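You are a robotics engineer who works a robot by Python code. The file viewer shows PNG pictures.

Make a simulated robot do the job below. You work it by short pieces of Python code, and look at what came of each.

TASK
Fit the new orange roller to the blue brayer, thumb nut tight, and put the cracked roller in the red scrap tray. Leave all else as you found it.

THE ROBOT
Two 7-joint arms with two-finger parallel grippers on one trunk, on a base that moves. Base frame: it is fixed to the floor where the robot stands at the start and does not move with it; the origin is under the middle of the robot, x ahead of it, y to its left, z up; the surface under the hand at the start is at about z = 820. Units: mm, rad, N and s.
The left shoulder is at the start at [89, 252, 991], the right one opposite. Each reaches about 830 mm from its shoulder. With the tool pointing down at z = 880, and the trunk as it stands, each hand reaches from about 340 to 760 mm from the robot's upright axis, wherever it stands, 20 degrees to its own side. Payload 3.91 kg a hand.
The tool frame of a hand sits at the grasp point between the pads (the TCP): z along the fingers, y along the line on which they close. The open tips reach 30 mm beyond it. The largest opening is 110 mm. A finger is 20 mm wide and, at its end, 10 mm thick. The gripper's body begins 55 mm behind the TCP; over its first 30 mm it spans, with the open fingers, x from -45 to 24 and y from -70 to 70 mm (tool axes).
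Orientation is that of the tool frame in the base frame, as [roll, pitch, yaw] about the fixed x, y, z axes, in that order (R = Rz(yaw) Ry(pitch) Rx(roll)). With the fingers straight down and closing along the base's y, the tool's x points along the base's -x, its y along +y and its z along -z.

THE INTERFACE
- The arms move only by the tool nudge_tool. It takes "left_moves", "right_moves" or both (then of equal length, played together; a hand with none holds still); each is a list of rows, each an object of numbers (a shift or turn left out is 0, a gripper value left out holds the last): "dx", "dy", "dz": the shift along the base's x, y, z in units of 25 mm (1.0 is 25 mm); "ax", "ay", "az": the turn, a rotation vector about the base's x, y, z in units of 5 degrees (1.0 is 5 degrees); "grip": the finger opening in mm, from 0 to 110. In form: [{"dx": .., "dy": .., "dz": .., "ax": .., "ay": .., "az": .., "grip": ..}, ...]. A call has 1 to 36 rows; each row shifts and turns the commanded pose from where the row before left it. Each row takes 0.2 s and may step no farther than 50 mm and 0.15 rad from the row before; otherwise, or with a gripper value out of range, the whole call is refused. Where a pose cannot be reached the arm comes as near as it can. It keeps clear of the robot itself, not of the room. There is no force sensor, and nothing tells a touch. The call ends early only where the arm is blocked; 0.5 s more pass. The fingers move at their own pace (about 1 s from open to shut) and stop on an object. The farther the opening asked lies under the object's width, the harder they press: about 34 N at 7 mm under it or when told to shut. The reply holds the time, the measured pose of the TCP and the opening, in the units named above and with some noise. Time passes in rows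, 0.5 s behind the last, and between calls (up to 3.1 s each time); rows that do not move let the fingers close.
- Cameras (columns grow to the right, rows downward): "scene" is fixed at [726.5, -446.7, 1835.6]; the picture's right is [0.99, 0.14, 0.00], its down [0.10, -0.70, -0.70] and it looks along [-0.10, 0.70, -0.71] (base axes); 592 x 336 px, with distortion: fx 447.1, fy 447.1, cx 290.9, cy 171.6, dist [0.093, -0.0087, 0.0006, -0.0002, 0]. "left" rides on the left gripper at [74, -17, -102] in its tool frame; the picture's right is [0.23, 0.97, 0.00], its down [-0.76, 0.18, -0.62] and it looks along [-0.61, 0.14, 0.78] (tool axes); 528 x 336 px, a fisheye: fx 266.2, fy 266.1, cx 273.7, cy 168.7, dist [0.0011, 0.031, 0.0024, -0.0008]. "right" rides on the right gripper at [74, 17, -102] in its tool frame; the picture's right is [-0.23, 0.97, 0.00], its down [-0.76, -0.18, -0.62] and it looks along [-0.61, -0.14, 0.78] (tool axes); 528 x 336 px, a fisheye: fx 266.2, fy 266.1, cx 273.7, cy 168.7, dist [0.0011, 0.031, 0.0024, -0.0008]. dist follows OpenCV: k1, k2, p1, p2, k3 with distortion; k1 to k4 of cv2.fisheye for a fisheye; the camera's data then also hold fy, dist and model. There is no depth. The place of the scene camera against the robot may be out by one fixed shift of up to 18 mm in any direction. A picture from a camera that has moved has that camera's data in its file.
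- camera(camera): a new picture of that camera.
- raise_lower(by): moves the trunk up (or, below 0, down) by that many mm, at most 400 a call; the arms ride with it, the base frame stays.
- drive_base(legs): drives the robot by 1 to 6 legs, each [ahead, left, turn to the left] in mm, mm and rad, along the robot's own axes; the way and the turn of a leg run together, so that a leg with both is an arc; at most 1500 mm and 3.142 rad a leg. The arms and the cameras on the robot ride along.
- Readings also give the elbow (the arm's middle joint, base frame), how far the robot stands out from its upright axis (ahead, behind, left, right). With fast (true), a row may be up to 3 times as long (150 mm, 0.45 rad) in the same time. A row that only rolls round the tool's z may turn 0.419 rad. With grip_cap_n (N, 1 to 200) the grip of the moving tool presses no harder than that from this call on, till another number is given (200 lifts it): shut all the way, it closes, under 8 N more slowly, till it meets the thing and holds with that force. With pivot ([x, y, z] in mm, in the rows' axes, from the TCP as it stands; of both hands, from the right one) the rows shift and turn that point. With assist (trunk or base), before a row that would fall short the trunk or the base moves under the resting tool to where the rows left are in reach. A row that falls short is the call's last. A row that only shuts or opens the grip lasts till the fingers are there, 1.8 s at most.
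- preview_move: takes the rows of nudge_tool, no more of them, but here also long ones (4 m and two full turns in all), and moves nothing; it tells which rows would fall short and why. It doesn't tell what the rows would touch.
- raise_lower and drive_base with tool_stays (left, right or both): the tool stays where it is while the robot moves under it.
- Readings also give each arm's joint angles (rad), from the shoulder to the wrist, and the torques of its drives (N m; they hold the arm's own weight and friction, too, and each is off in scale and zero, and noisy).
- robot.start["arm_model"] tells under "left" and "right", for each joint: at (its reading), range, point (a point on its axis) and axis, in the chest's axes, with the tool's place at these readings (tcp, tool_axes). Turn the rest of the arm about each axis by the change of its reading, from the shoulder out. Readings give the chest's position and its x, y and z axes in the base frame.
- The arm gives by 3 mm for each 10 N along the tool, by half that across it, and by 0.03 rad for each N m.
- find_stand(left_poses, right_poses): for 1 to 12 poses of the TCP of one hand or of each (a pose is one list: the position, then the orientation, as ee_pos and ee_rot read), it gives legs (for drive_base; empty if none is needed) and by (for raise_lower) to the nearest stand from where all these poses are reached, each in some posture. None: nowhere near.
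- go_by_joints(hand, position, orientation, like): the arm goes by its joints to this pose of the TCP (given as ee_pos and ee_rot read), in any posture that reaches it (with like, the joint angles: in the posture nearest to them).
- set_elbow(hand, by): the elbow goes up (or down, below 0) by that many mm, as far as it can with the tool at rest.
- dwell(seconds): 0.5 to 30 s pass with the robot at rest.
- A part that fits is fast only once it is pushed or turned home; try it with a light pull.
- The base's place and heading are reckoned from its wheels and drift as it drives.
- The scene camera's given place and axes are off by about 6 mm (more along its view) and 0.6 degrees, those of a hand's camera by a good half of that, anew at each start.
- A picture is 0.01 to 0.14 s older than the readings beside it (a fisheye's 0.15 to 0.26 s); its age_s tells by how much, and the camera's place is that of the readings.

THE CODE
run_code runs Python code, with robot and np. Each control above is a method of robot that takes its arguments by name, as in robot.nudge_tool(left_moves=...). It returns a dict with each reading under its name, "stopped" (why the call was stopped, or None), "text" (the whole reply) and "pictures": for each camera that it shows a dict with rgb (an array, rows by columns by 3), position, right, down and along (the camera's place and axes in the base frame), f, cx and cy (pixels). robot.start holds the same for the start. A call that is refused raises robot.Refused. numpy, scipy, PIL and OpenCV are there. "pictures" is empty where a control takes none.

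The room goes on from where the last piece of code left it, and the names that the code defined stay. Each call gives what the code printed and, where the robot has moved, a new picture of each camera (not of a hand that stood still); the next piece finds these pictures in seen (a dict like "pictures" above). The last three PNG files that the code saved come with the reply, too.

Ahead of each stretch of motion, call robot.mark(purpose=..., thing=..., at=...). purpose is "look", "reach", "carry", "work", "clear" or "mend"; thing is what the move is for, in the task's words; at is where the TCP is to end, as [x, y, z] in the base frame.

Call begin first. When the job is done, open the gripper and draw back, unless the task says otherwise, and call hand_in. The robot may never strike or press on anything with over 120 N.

Request:
begin()

```text
The code runs in /workdir/runs/start0.
time_s: 0.0
left_ee_pos: [461.7, 351.7, 1000.7]
left_ee_rot: [-3.142, 0.001, 3.14]
left_grip_width: 109.9
left_joint angles: [0.232, 2.218, 0.653, 1.847, 2.18, -1.552, 0.607]
left_joint torques: [10.83, 10.67, 7.47, -4.1, 0.13, 0.04, 0.03]
left_elbow: [197.1, 504.8, 1180.3]
right_ee_pos: [497.7, -11.2, 1071.7]
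right_ee_rot: [3.142, 0.001, -3.14]
right_grip_width: 109.9
right_joint angles: [2.58, 0.133, -1.25, 1.3, -1.278, 2.011, -1.847]
right_joint torques: [16.91, 0.9, 6.64, -1.62, 0.0, -0.04, 0.15]
right_elbow: [394.5, -268.1, 1122.6]
trunk travel left (down, up): [-250.0, 264.0]
robot x, y, heading: [-0.6, 0.6, -0.0]
stands out: [544.0, 321.0, 587.0, 342.0]
chest position: [73.9, -0.4, 1002.9]
chest axes: [[0.8068, 0.0, -0.5908], [0.0, 1.0, 0.0], [0.5908, 0.0, 0.8068]]
at 0 s; pictures: scene, right, left
```

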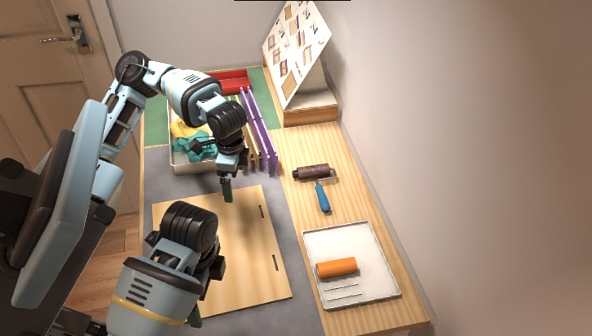

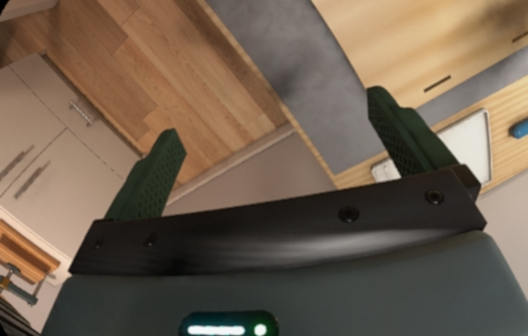

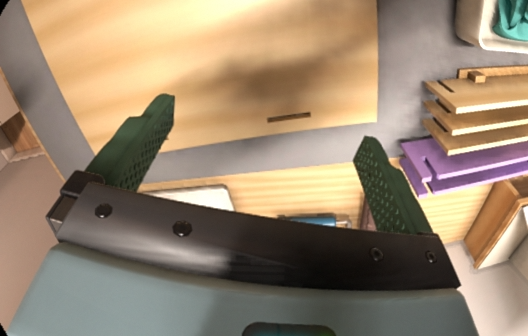

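```python
import numpy as np, cv2
from PIL import Image
print(robot.start.keys())
for k,v in robot.start['pictures'].items():
    print(k, {kk:(vv if kk!='rgb' else vv.shape) for kk,vv in v.items()})
im=robot.start['pictures']['scene']['rgb']
Image.fromarray(im).resize((592*3,336*3),Image.LANCZOS).save('s0.png')
Image.fromarray(im[140:330,270:430]).resize((160*6,190*6),Image.LANCZOS).save('s1.png')
Image.fromarray(im[40:190,150:350]).resize((200*6,150*6),Image.LANCZOS).save('s2.png')
print(robot.start['arm_model'])
```

```text
dict_keys(['stopped', 'text', 'time_s', 'left_ee_pos', 'left_ee_rot', 'left_grip_width', 'left_joint angles', 'left_joint torques', 'left_elbow', 'right_ee_pos', 'right_ee_rot', 'right_grip_width', 'right_joint angles', 'right_joint torques', 'right_elbow', 'trunk travel left (down, up)', 'robot x, y, heading', 'stands out', 'chest position', 'chest axes', 'pictures', 'arm_model'])
scene {'position': array([ 726.5, -446.7, 1835.6]), 'right': array([0.99  , 0.1414, 0.    ]), 'down': array([ 0.1006, -0.7043, -0.7027]), 'along': array([-0.0994,  0.6957, -0.7115]), 'f': 447.1, 'cx': 290.9, 'cy': 171.6, 'fy': 447.1, 'dist': array([ 0.093 , -0.0087,  0.0006, -0.0002,  0.    ]), 'model': 'radial', 'age_s': 0.081, 'rgb': (336, 592, 3)}
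right {'position': array([ 425.4,    4.9, 1172.5]), 'right': array([2.267e-01, 9.739e-01, 4.000e-04]), 'down': array([ 0.76  , -0.1771,  0.6253]), 'along': array([ 0.6091, -0.1415, -0.7804]), 'f': 266.2, 'cx': 273.7, 'cy': 168.7, 'fy': 266.1, 'dist': array([ 0.0011,  0.031 ,  0.0024, -0.0008]), 'model': 'fisheye', 'age_s': 0.187, 'rgb': (336, 528, 3)}
left {'position': array([ 387.3,  334.2, 1103.1]), 'right': array([-2.250e-01,  9.743e-01,  1.000e-04]), 'down': array([0.7613, 0.1757, 0.6242]), 'along': array([ 0.608 ,  0.1406, -0.7813]), 'f': 266.2, 'cx': 273.7, 'cy': 168.7, 'fy': 266.1, 'dist': array([ 0.0011,  0.031 ,  0.0024, -0.0008]), 'model': 'fisheye', 'age_s': 0.216, 'rgb': (336, 528, 3)}
{'left': {'at': [0.23161, 2.21831, 0.65363, 1.84638, 2.17974, -1.5516, 0.60668], 'range': [[-1.15192, 2.96706], [-0.40143, 2.56563], [-2.56563, 2.56563], [0.03491, 2.51327], [-2.86234, 2.86234], [-2.00713, 2.00713], [-3.00197, 3.00197]], 'point': [[20.0, 182.0, 0.0], [20.0, 252.0, 0.0], [6.2, 331.6, 58.6], [-6.3, 506.4, 215.0], [61.4, 470.4, 283.5], [202.2, 351.4, 381.6], [234.7, 351.4, 337.3]], 'axis': [[0.0, -1.0, 0.0], [0.9733, 0.0, 0.2296], [0.1385, -0.7976, -0.5871], [0.7372, 0.4789, -0.4767], [-0.674, 0.57, -0.4699], [-0.46, -0.8216, -0.3368], [-0.5908, 0.0, 0.8068]], 'slides': [False, False, False, False, False, False, False], 'tcp': [314.5, 351.4, 228.3], 'tool_axes': [[-0.8068, -0.0001, -0.5908], [0.0, 1.0, -0.0001], [0.5908, 0.0, -0.8068]]}, 'right': {'at': [2.58029, 0.1323, -1.24896, 1.30062, -1.27828, 2.00992, -1.84586], 'range': [[-1.15192, 2.96706], [-0.40143, 2.56563], [-2.56563, 2.56563], [0.03491, 2.51327], [-2.86234, 2.86234], [-2.00713, 2.00713], [-3.00197, 3.00197]], 'point': [[20.0, -182.0, 0.0], [20.0, -252.0, 0.0], [72.7, -265.2, 83.8], [189.6, -267.7, 287.5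], [201.2, -193.4, 357.6], [190.2, -11.5, 459.6], [222.7, -11.5, 415.2]], 'axis': [[0.0, -1.0, 0.0], [0.8466, 0.0, -0.5323], [0.5276, -0.132, 0.8392], [-0.8253, -0.3135, 0.4697], [-0.0529, 0.871, 0.4884], [-0.7763, 0.2717, -0.5688], [0.591, 0.0, -0.8066]], 'slides': [False, False, False, False, False, False, False], 'tcp': [302.5, -11.5, 306.3], 'tool_axes': [[-0.8066, 0.0, -0.591], [0.0, 1.0, 0.0001], [0.591, 0.0, -0.8066]]}}
at 0 s; pictures: s0.png, s1.png, s2.png
```

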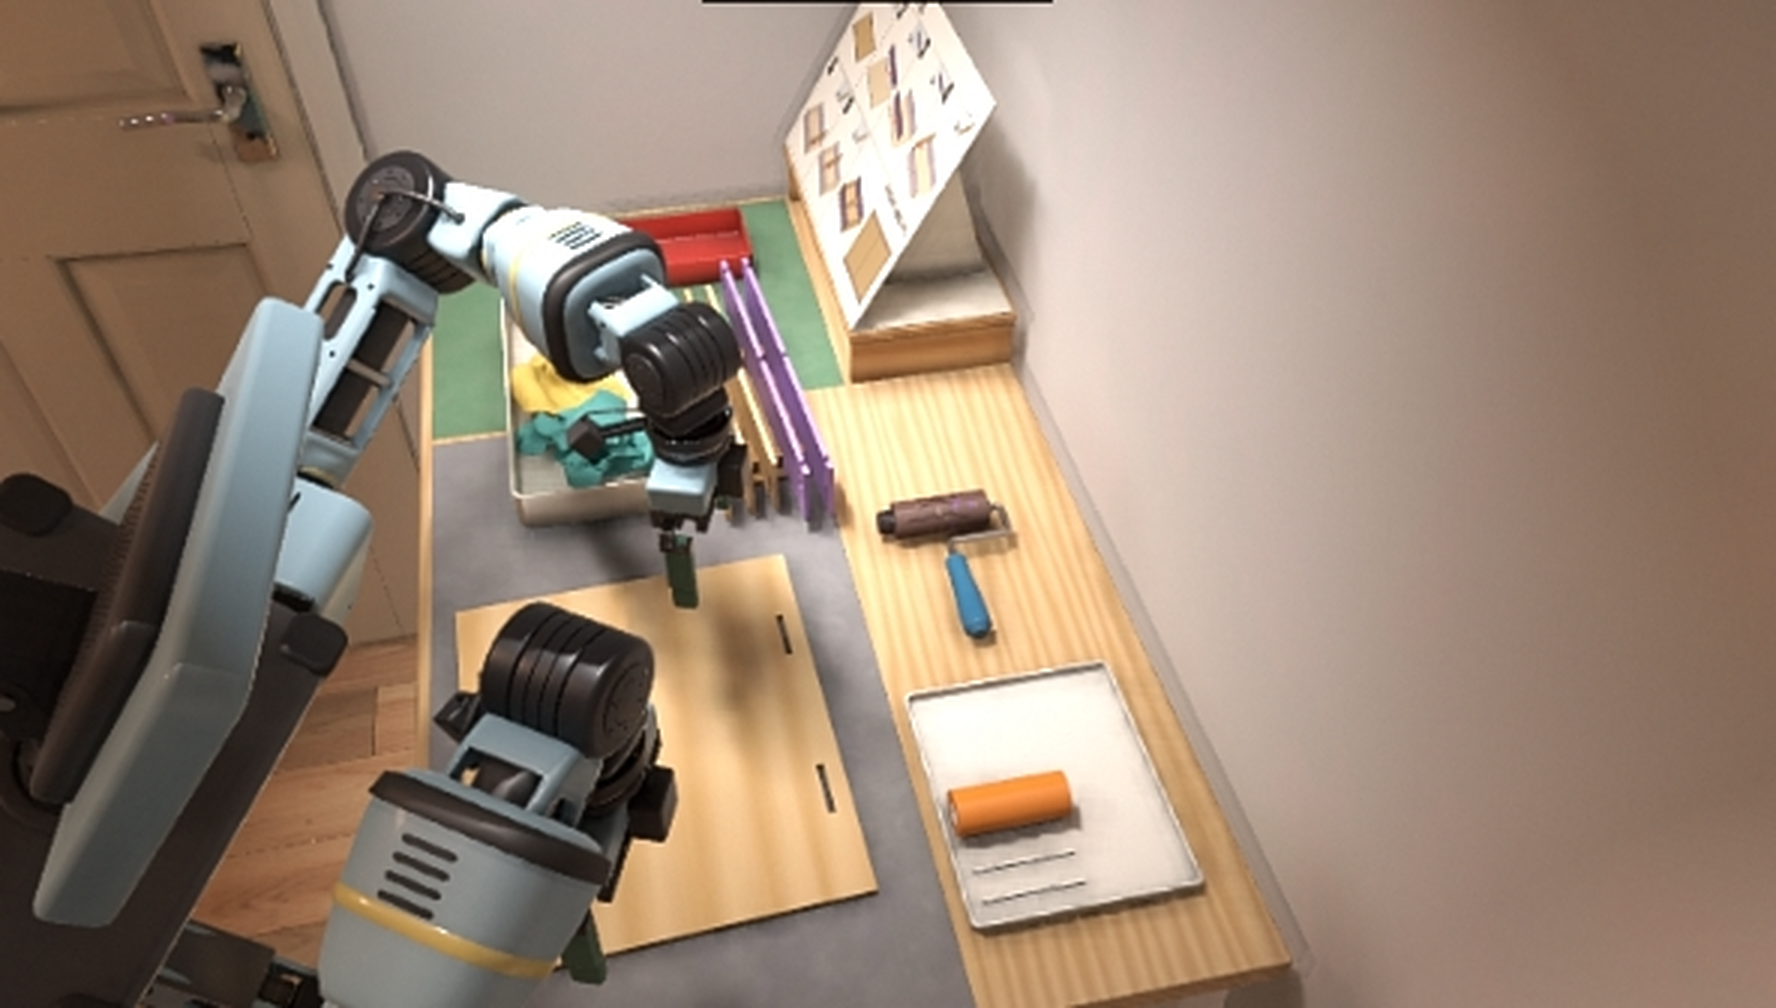

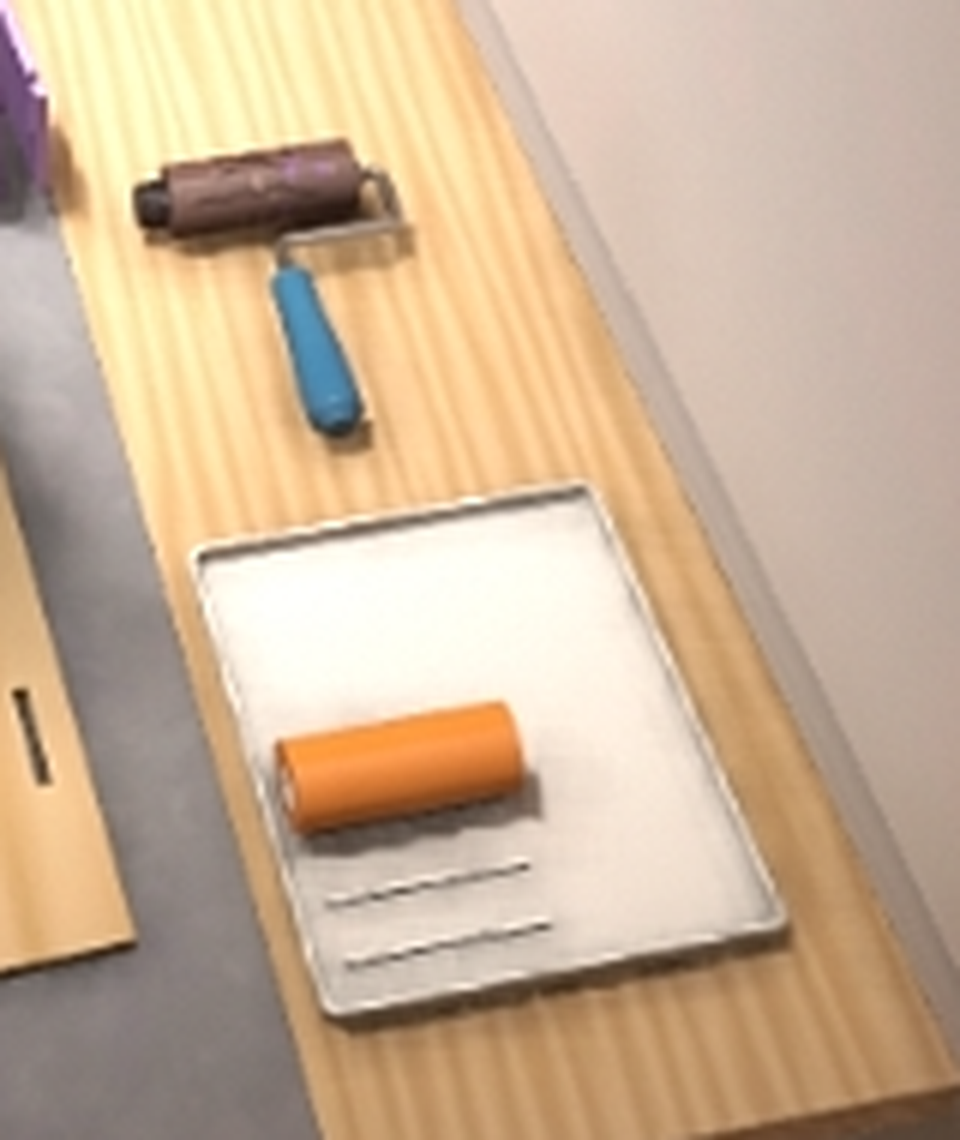

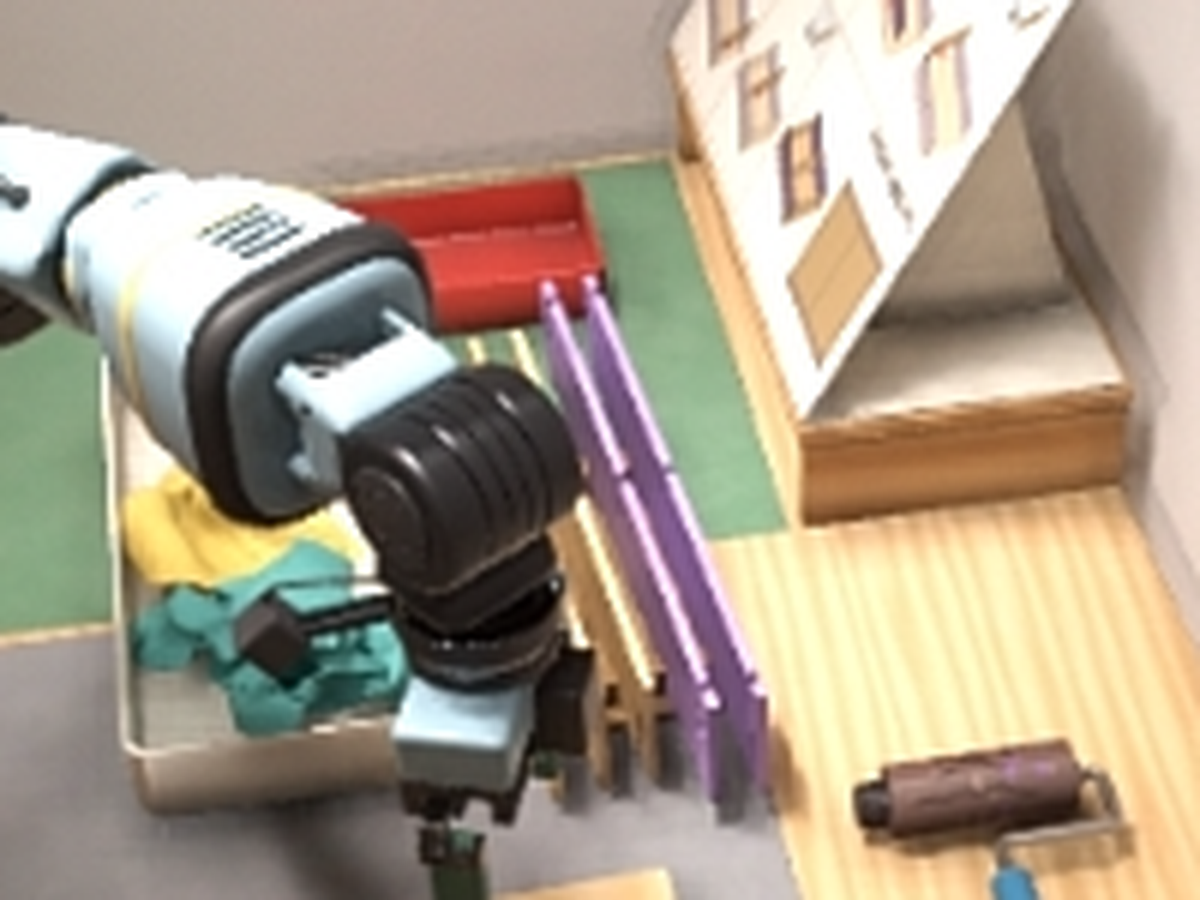

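```python
from scipy.spatial.transform import Rotation as Rot
def Kof(p): return np.array([[p['f'],0,p['cx']],[0,p.get('fy',p['f']),p['cy']],[0,0,1.]])
def Rof(p): return np.array([p['right'],p['down'],p['along']],float)
def ray(p,u,v):
    pt=np.array([[[u,v]]],float)
    if p.get('model')=='fisheye':
        n=cv2.fisheye.undistortPoints(pt,Kof(p),np.array(p['dist'],float))[0,0]
    else:
        n=cv2.undistortPoints(pt,Kof(p),np.array(p['dist'],float))[0,0]
    d=Rof(p).T@np.array([n[0],n[1],1.]); return np.array(p['position'],float),d/np.linalg.norm(d)
def onz(p,u,v,z):
    o,d=ray(p,u,v); return o+d*(z-o[2])/d[2]
def proj(p,P):
    P=np.atleast_2d(np.array(P,float)); c=(P-p['position'])@Rof(p).T
    if p.get('model')=='fisheye':
        r=np.hypot(c[:,0],c[:,1]); th=np.arctan2(r,c[:,2]); k=p['dist']
        td=th*(1+k[0]*th**2+k[1]*th**4+k[2]*th**6+k[3]*th**8); s=td/np.maximum(r,1e-9)
        return np.stack([p['f']*c[:,0]*s+p['cx'],p['fy']*c[:,1]*s+p['cy']],1)
    return cv2.projectPoints(c,np.zeros(3),np.zeros(3),Kof(p),np.array(p['dist'],float))[0][:,0]
def tri(obs):
    A=np.zeros((3,3));b=np.zeros(3)
    rs=[ray(*o) for o in obs]
    for o,d in rs:
        M=np.eye(3)-np.outer(d,d);A+=M;b+=M@o
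    X=np.linalg.solve(A,b)
    return X,[round(float(np.linalg.norm(np.cross(X-o,d))),2) for o,d in rs]
def crop(p,box,s,name,grid=10):
    x0,y0,x1,y1=box
    im=p['rgb'] if isinstance(p,dict) else p
    a=cv2.resize(np.ascontiguousarray(im[y0:y1,x0:x1]),None,fx=s,fy=s,interpolation=cv2.INTER_CUBIC)
    if grid:
        for x in range((x0//grid+1)*grid,x1,grid):
            X=int((x-x0+.5)*s); cv2.line(a,(X,0),(X,8),(0,255,0),1); cv2.putText(a,str(x),(X-12,20),0,.38,(0,255,0),1)
        for y in range((y0//grid+1)*grid,y1,grid):
            Y=int((y-y0+.5)*s); cv2.line(a,(0,Y),(8,Y),(0,255,0),1); cv2.putText(a,str(y),(10,Y+4),0,.38,(0,255,0),1)
    Image.fromarray(a).save(name); return a
np.set_printoptions(precision=1,suppress=True)
S0=robot.start['pictures']['scene'];L0=robot.start['pictures']['left'];R0=robot.start['pictures']['right']
def c1(x,y): return (270+x/6-.5,140+y/6-.5)
for n,(x,y),z in [('nut end',(140,203),840),('roll L',(172,200),840),('roll R',(355,175),840),('bend1',(380,175),840),('bend2',(400,222),838),('bend3',(285,240),838),('h0',(292,272),835),('h1',(338,420),833),
  ('or L',(288,788),843),('or R',(515,742),843),('trayNW',(192,552),830),('trayNE',(590,482),830),('traySE',(790,922),830),('traySW',(330,1015),830),('rib',(328,905),826),('rib',(530,865),826),('rib',(345,966),826),('rib',(550,926),826)]:
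    print(n,onz(S0,*c1(x,y),z))
def c2(x,y): return (150+x/6-.5,40+y/6-.5)
for n,(x,y),z in [('red NE',(580,175),860),('red SE',(605,270),860),('red N',(345,198),860),('red S bottom',(440,330),820),('red NEfloor',(580,220),822),('purple top far',(548,285),920),('purple near bot',(715,810),820),('purple2 near bot',(762,800),820),('box corner',(800,525),820),('box',(1120,485),820),('bench far',(670,160),820)]:
    print(n,onz(S0,*c2(x,y),z))
for n,(x,y) in [('bench SE',(1290,965)),('bench W',(430,440)),('bench W',(425,700)),('board NE',(783,555)),('board SE',(877,890)),('board NW',(457,612))]:
    print(n,onz(S0,x/3,y/3,820))
crop(L0,(0,0,528,336),3,'l.png',20);crop(R0,(0,0,528,336),3,'r.png',20)
# average several scene frames
fr=[robot.camera(camera='scene')['pictures']['scene']['rgb'].astype(float) for i in range(8)]
Sa=np.mean(fr,0).astype(np.uint8)
crop(Sa,(285,155,345,220),16,'s1.png',5)
```

```text
nut end [594.5 520.1 840. ]
roll L [610.6 524.6 840. ]
roll R [703.3 556.5 840. ]
bend1 [716.2 558.3 840. ]
bend2 [729.1 527.5 838. ]
bend3 [671.6 506.3 838. ]
h0 [677.2 487.2 835. ]
h1 [708.8 394.8 833. ]
or L [705.2 181.6 843. ]
or R [799.6 218.4 843. ]
trayNW [648.4 308.5 830. ]
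trayNE [830.1 376.5 830. ]
traySE [915.1 157.7 830. ]
traySW [731.8  88.6 830. ]
rib [726.8 139.3 826. ]
rib [809.3 170.3 826. ]
rib [736.1 112.9 826. ]
rib [818.3 143.3 826. ]
red NE [ 335.  1046.9  860. ]
red SE [373.  943.6 860. ]
red N [190.5 997.5 860. ]
red S bottom [268.1 920.1 820. ]
red NEfloor [ 331.1 1051.9  822. ]
purple top far [364.8 838.2 920. ]
purple near bot [516.6 523.6 820. ]
purple2 near bot [540.  534.4 820. ]
box corner [525.  761.9 820. ]
box [709.  825.6 820. ]
bench far [ 376.3 1135.5  820. ]
bench SE [980.8  99.3 820. ]
bench W [ 79.7 592.7 820. ]
bench W [208. 249. 820.]
board NE [501.1 475.5 820. ]
board SE [650.  114.1 820. ]
board NW [198.5 355.4 820. ]
at 0 s; pictures: l.png, r.png, s1.png
```

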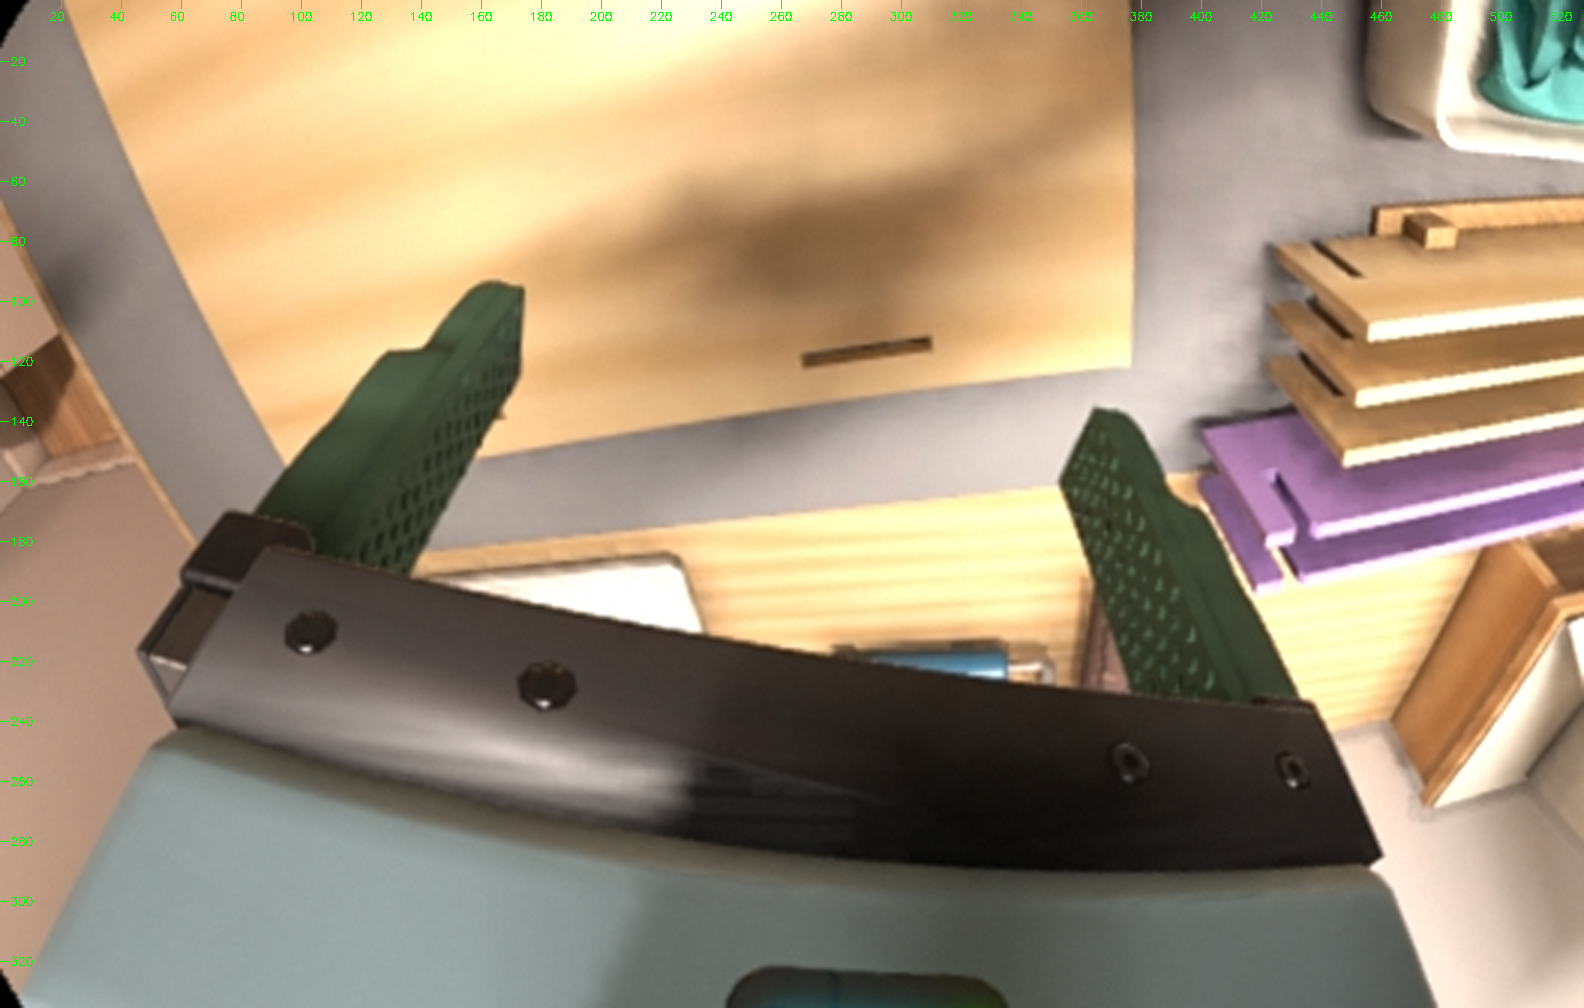

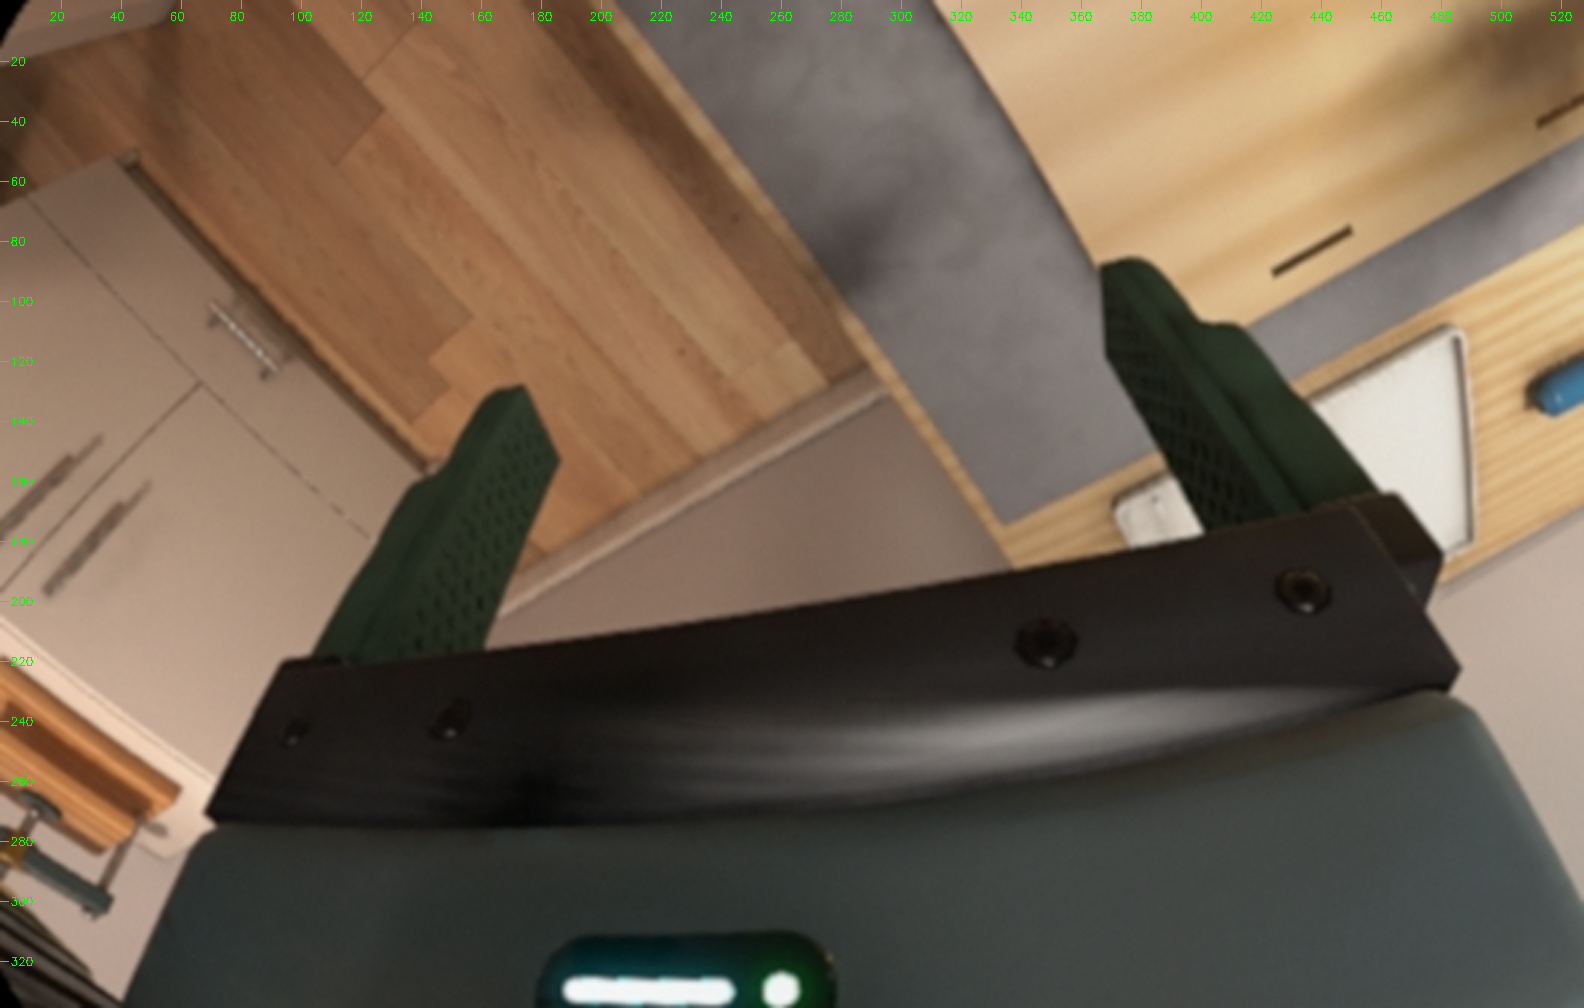

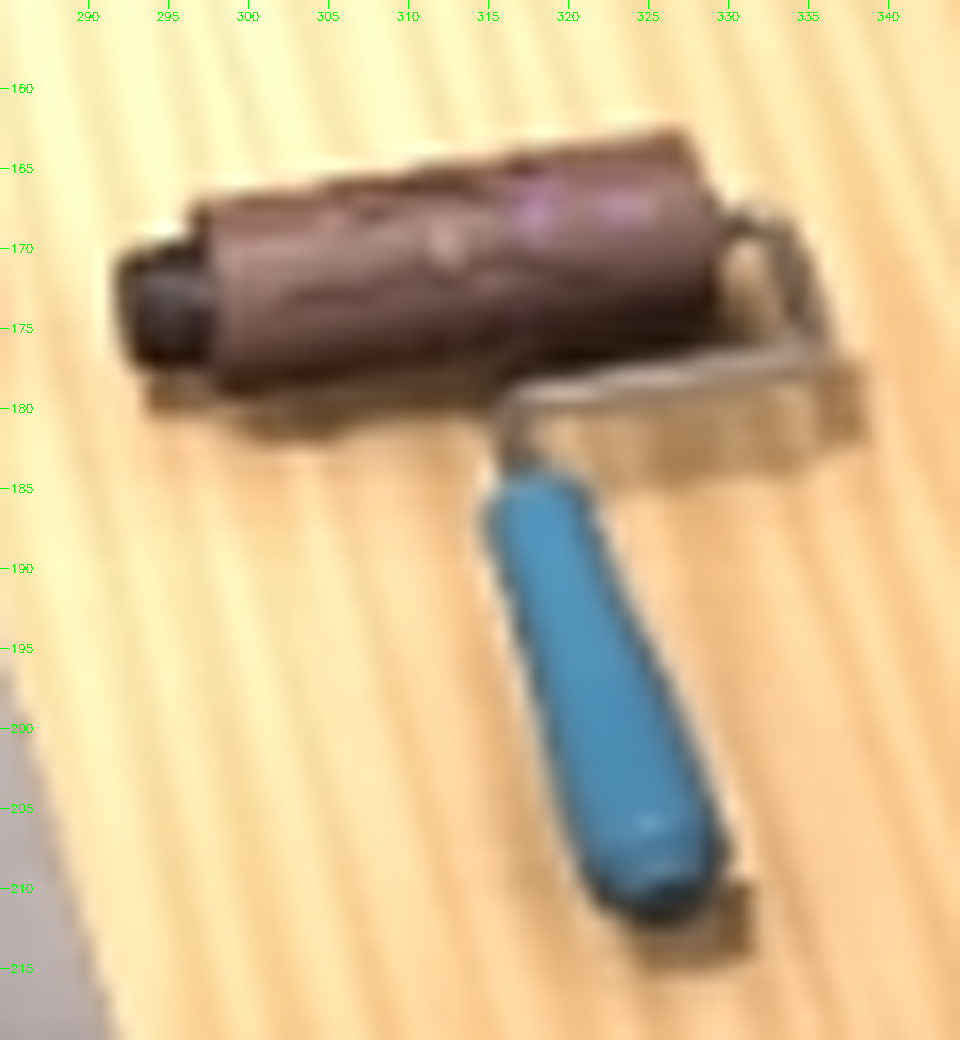

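```python
AM=robot.start['arm_model']
def rv(v): return Rot.from_rotvec(v).as_matrix()
def Rx(d): return rv([np.radians(d),0,0])
def Ry(d): return rv([0,np.radians(d),0])
def Rz(d): return rv([0,0,np.radians(d)])
def eul(R): return Rot.from_matrix(R).as_euler('xyz').tolist()
def mat(e): return Rot.from_euler('xyz',e).as_matrix()
def chest(r): return np.array(r['chest position'],float),np.array(r['chest axes'],float).T
def fk(h,q,ch,full=False):
    m=AM[h];R=np.eye(3);t=np.zeros(3);pts=[];axs=[]
    for i in range(7):
        p=np.array(m['point'][i]);a=np.array(m['axis'][i]);a=a/np.linalg.norm(a)
        pts.append(R@p+t);axs.append(R@a)
        Ri=rv(a*(q[i]-m['at'][i]));t=R@(p-Ri@p)+t;R=R@Ri
    P=ch[1]@(R@np.array(m['tcp'])+t)+ch[0];Q=ch[1]@R@np.array(m['tool_axes']).T
    if full: return P,Q,np.array([ch[1]@p+ch[0] for p in pts]),np.array([ch[1]@a for a in axs])
    return P,Q
st=robot.start
for h in ('left','right'):
    P,Q,pts,axs=fk(h,st[h+'_joint angles'],chest(st),True);print(h,P,eul(Q));print(pts)
TH=20.5
B=Rz(TH)
def tob(P): return B.T@np.array(P,float)
def frb(P): return B@np.array(P,float)
DOWN=np.array([[-1,0,0],[0,1,0],[0,0,-1.]]).T
for n,P in dict(nut=[594.5,520,840],rl=[610.6,524.6,840],rr=[703.3,556.5,840],h0=[677,487,835],h1=[709,395,833],ol=[705,181.6,843],orr=[799.6,218.4,843],redNE=[335,1047,860],redSE=[373,943.6,860],bw=[79.7,592.7,820],bw2=[208,249,820],se=[980.8,99.3,820],box=[525,762,820],box2=[709,825.6,820],far=[376,1135,820],pb=[540,534,820],bNE=[501,475.5,820],bSE=[650,114,820],bNW=[198.5,355.4,820]).items(): print(n,tob(P))
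def pose(P,R): return list(map(float,P))+eul(R)
pH=[685,463,850]
for nm,R in [('down cam at handle end',Rz(TH+90)@DOWN),('down cam at roller',Rz(TH-90)@DOWN),('tilt30 cam low',Rz(TH+90)@Ry(-30)@DOWN),('tilt40 cam top',Rz(TH+90)@Ry(-40)@Rz(180)@DOWN)]:
    print(nm,robot.find_stand(right_poses=[pose(pH,R)])['text'])
print(robot.find_stand(left_poses=[pose([752,200,855],Rz(TH)@DOWN)])['text'])
print(robot.find_stand(left_poses=[pose([270,970,880],Rz(TH)@DOWN)])['text'])
crop(Sa,(0,130,200,336),5,'s1.png',20)
```

```text
left [ 462.3  351.1 1001.1] [3.14156160890805, -0.0008862630649937309, -3.1412259898766854]
[[  90.   181.6  991.1]
 [  90.   251.6  991.1]
 [ 113.5  331.2 1046.5]
 [ 195.7  506.1 1180. ]
 [ 290.8  470.1 1195.3]
 [ 462.4  351.1 1191.2]
 [ 462.4  351.1 1136.2]]
right [ 499.2  -12.5 1071. ] [-3.140203360384544, -0.0008807517449920255, 3.1412538234597704]
[[  90.  -182.4  991.1]
 [  90.  -252.4  991.1]
 [ 182.1 -265.7 1027.5]
 [ 396.8 -268.3 1122.7]
 [ 447.7 -194.1 1172.4]
 [ 499.4  -12.2 1261. ]
 [ 499.3  -12.3 1206. ]]
nut [739.  278.9 840. ]
rl [755.7 277.5 840. ]
rr [853.7 275.  840. ]
h0 [804.7 219.1 835. ]
h1 [802.4 121.7 833. ]
ol [724.  -76.8 843. ]
orr [825.4 -75.5 843. ]
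redNE [680.5 863.4 860. ]
redSE [679.8 753.2 860. ]
bw [282.2 527.3 820. ]
bw2 [282.  160.4 820. ]
se [ 953.5 -250.5  820. ]
box [758.6 529.9 820. ]
box2 [953.2 525.  820. ]
far [749.7 931.4 820. ]
pb [692.8 311.1 820. ]
bNE [635.8 269.9 820. ]
bSE [ 648.8 -120.9  820. ]
bNW [310.4 263.4 820. ]
down cam at handle end legs: [[75.0, 375.0, 0.0], [0.0, 0.0, 0.524]]
by: 100.0
down cam at roller legs: [[75.0, 375.0, 0.0], [0.0, 0.0, 0.524]]
by: 100.0
tilt30 cam low legs: [[75.0, 150.0, 0.0], [0.0, 0.0, 1.047]]
by: 100.0
tilt40 cam top legs: [[75.0, 150.0, 0.0], [0.0, 0.0, 1.047]]
by: 100.0
legs: [[75.0, 75.0, 0.0], [0.0, 0.0, -0.524]]
by: 100.0
legs: [[75.0, 225.0, 0.0]]
by: 100.0
at 0 s; pictures: scene, s1.png
```

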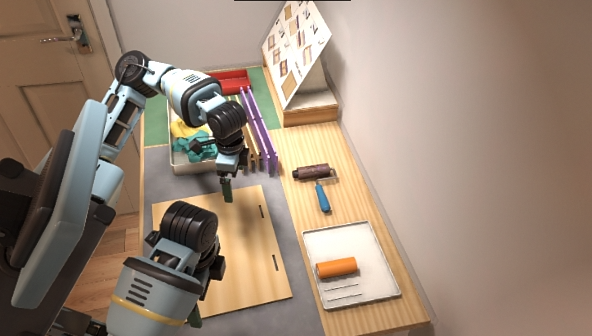

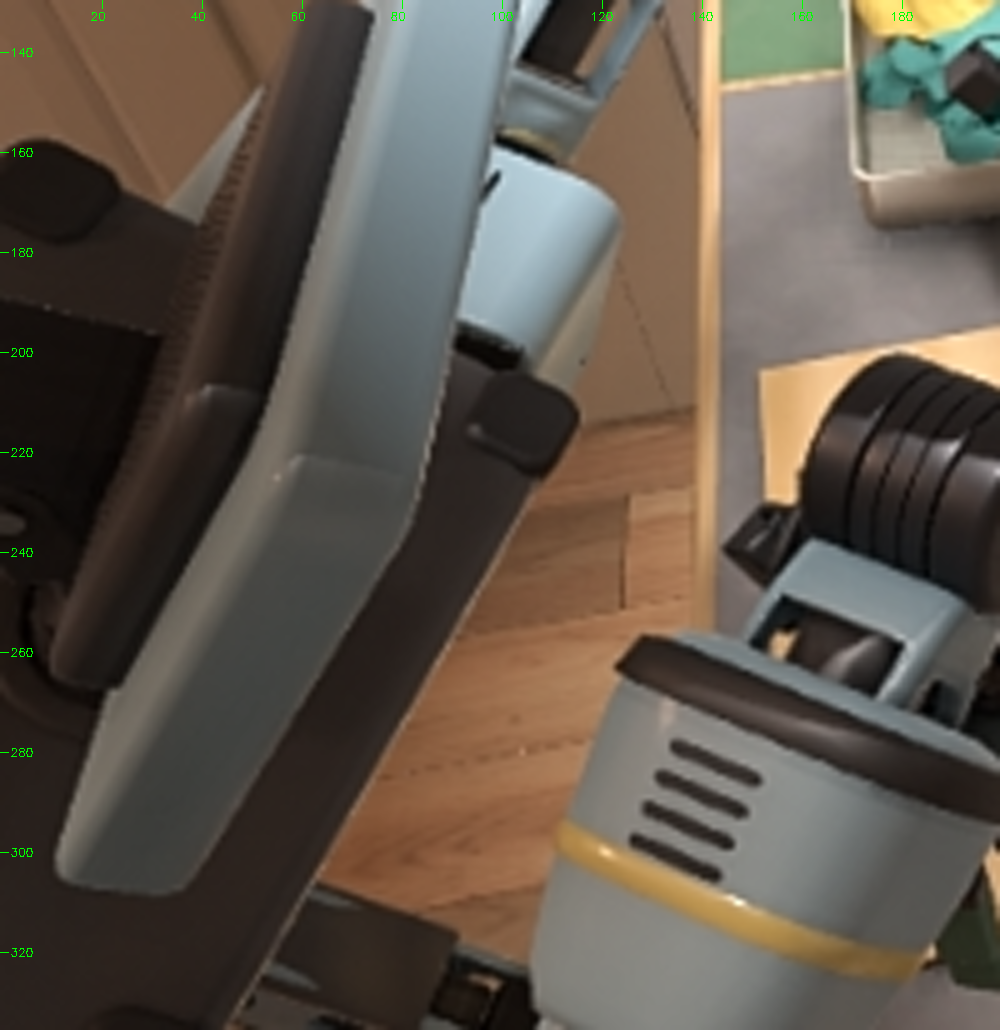

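```python
def fs(**k):
    r=robot.find_stand(**k); 
    legs=r.get('legs'); 
    if legs is None: return r['text']
    x=y=t=0
    for a,l,w in legs: x+=a*np.cos(t)-l*np.sin(t); y+=a*np.sin(t)+l*np.cos(t); t+=w
    return (tob([x,y,0])[:2],round(np.degrees(t)-TH,1),r.get('by'))
RH=B@Rz(90)@Ry(-35)@Rz(180)@DOWN
print(RH)
pR=pose(frb([803,190,845]),RH)
pO=pose(frb([775,-76,855]),B@DOWN)
pT=pose(frb([600,810,870]),B@DOWN)
print('H',fs(right_poses=[pR]))
print('H+T',fs(right_poses=[pR],left_poses=[pT]))
print('H+O',fs(right_poses=[pR],left_poses=[pO]))
print('O+T',fs(left_poses=[pO,pT]))
print('H+O+T',fs(right_poses=[pR],left_poses=[pO,pT]))
pHl=pose(frb([803,190,845]),B@Rz(-90)@DOWN)
print('optB',fs(left_poses=[pHl],right_poses=[pO]))
print('optB T',fs(right_poses=[pT]))
print('optB all',fs(left_poses=[pHl],right_poses=[pO,pT]))
r=robot.preview_move(left_moves=[dict(dx=290/25,dy=-150/25,dz=-145/25)]);print(r['text'])
r=robot.preview_move(right_moves=[dict(dx=190/25,dy=470/25,dz=-220/25)]);print(r['text'])
```

```text
[[-0.3  0.9 -0.2]
 [ 0.8  0.4  0.5]
 [ 0.6 -0.  -0.8]]
H (array([122.8, 114.2]), np.float64(39.5), 100.0)
H+T (array([201.6, 325. ]), np.float64(9.5), 100.0)
H+O (array([ 650. , -403.2]), np.float64(69.5), 0.0)
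O+T (array([219.3, 158.2]), np.float64(-35.5), 200.0)
H+O+T legs: None
by: None
optB (array([245.6, 228.5]), np.float64(-20.5), 200.0)
optB T (array([ 95.9, 684.8]), np.float64(9.5), 0.0)
optB all legs: None
by: None
left hand would fall short: row 1 (row 1: joint 2 at its end (1 is at the shoulder); short by 137.0 mm and 0.0 rad; no clear posture reaches the last pose from here; it does with the base 100.0 mm ahead and 0.0 to the left; it does with the tool turned by [0.0, -0.524, 0.0] rad about the base axes; with assist the robot looks for a place from which the rows are in reach)
right hand would fall short: row 1 (row 1: the arm would meet the robot's body; short by 437.0 mm and 0.0 rad; no clear posture reaches the last pose from here; it does with the base 318.0 mm ahead and 318.0 to the left; with assist the robot looks for a place from which the rows are in reach)
at 0 s; pictures: scene
```

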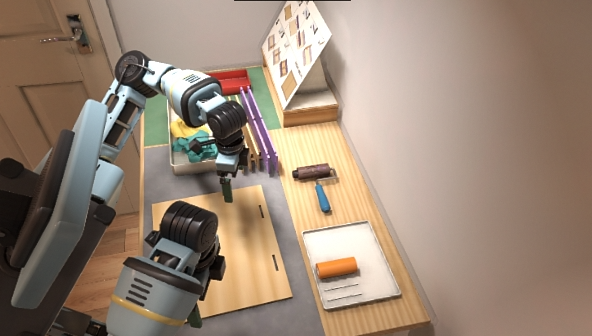

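```python
for ty,tx in [(0,20),(20,0),(20,20),(25,25),(30,0),(0,30),(35,20)]:
    R=B@Rx(-tx)@Ry(-ty)@DOWN
    pO=pose(frb([775,-76,855]),R)
    print(ty,tx,'H+O+T',fs(right_poses=[pR],left_poses=[pO,pT]), 'O+T',fs(left_poses=[pO,pT]))
for vv in (190,250,350,450):
  for uu in (800,850,900):
    print(uu,vv,fs(right_poses=[pose(frb([uu,vv-252,845]),B@DOWN)],left_poses=[pose(frb([uu,vv+252,845]),B@DOWN)]))
```

```text
0 20 H+O+T legs: None
by: None O+T (array([219.3, 158.2]), np.float64(-35.5), 200.0)
20 0 H+O+T legs: None
by: None O+T (array([219.3, 158.2]), np.float64(-35.5), 200.0)
20 20 H+O+T legs: None
by: None O+T (array([219.3, 158.2]), np.float64(-35.5), 200.0)
25 25 H+O+T legs: None
by: None O+T (array([219.3, 158.2]), np.float64(-20.5), 200.0)
30 0 H+O+T legs: None
by: None O+T (array([219.3, 158.2]), np.float64(-35.5), 200.0)
0 30 H+O+T legs: None
by: None O+T (array([219.3, 158.2]), np.float64(-35.5), 200.0)
35 20 H+O+T legs: None
by: None O+T (array([219.3, 158.2]), np.float64(-20.5), 200.0)
800 190 (array([271.8, 298.7]), np.float64(-5.5), 200.0)
850 190 (array([271.8, 298.7]), np.float64(-5.5), 200.0)
900 190 legs: None
by: None
800 250 (array([271.8, 298.7]), np.float64(-5.5), 200.0)
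850 250 (array([271.8, 298.7]), np.float64(-5.5), 200.0)
900 250 legs: None
by: None
800 350 (array([271.8, 298.7]), np.float64(-5.5), 200.0)
850 350 (array([271.8, 298.7]), np.float64(-5.5), 200.0)
900 350 legs: None
by: None
800 450 (array([271.8, 298.7]), np.float64(-5.5), 200.0)
850 450 (array([271.8, 298.7]), np.float64(-5.5), 200.0)
900 450 legs: None
by: None
at 0 s; pictures: scene
```

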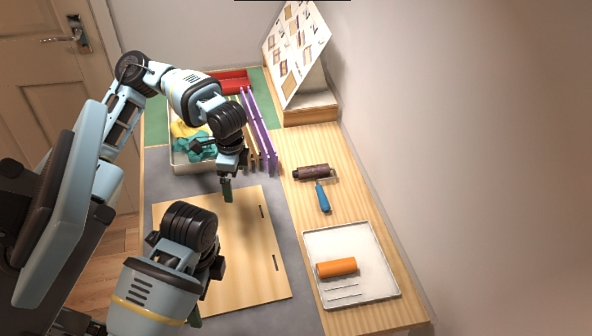

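```python
robot.mark(purpose='reach',thing='blue brayer',at=[688,452,851])
r=robot.raise_lower(by=200);print(r['text']);last=r
```

```text
time_s: 3.0
left_ee_pos: [462.2, 351.0, 1200.2]
left_ee_rot: [-3.142, -0.001, 3.14]
left_grip_width: 109.9
left_joint angles: [-0.089, 2.356, 0.583, 1.688, 2.253, -1.478, 0.489]
left_joint torques: [12.72, 8.79, 7.16, -4.26, 0.15, 0.05, -0.01]
left_elbow: [177.2, 477.6, 1400.9]
right_ee_pos: [499.0, -12.5, 1269.9]
right_ee_rot: [-3.141, -0.004, 3.14]
right_grip_width: 109.9
right_joint angles: [2.325, 0.072, -1.288, 1.091, -1.34, 2.012, -2.016]
right_joint torques: [18.63, 1.63, 6.12, -1.1, 0.04, 0.05, 0.21]
right_elbow: [354.4, -248.8, 1324.8]
trunk travel left (down, up): [-450.0, 64.0]
robot x, y, heading: [-0.5, 0.6, -0.0]
stands out: [549.0, 280.0, 557.0, 323.0]
chest position: [31.2, -0.1, 1197.1]
chest axes: [[0.9333, -0.0001, -0.359], [0.0, 1.0, -0.0002], [0.359, 0.0001, 0.9333]]
at 3 s; pictures: scene, right, left
```

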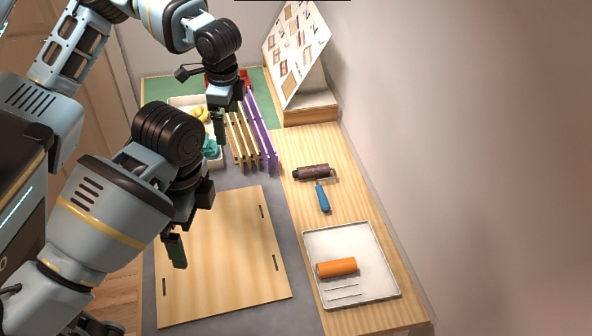

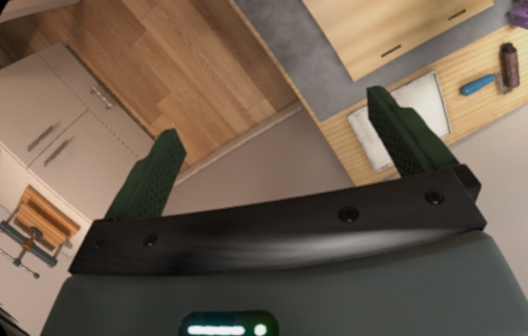

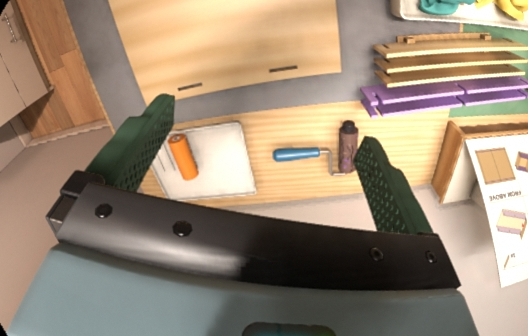

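```python
def avg(cam,n=5):
    ps=[robot.camera(camera=cam)['pictures'][cam] for i in range(n)]
    p=dict(ps[-1]);p['rgb']=np.mean([q['rgb'].astype(float) for q in ps],0).round().astype(np.uint8)
    for k in ('position','right','down','along'): p[k]=np.mean([q[k] for q in ps],0)
    return p
S1=avg('scene');L1=avg('left');R1=avg('right')
crop(L1,(255,75,405,195),9,'l.png',10);crop(L1,(140,110,270,210),9,'l2.png',10);crop(S1,(130,55,300,200),7,'s1.png',10)
```

```text
at 3 s; pictures: l.png, l2.png, s1.png
```

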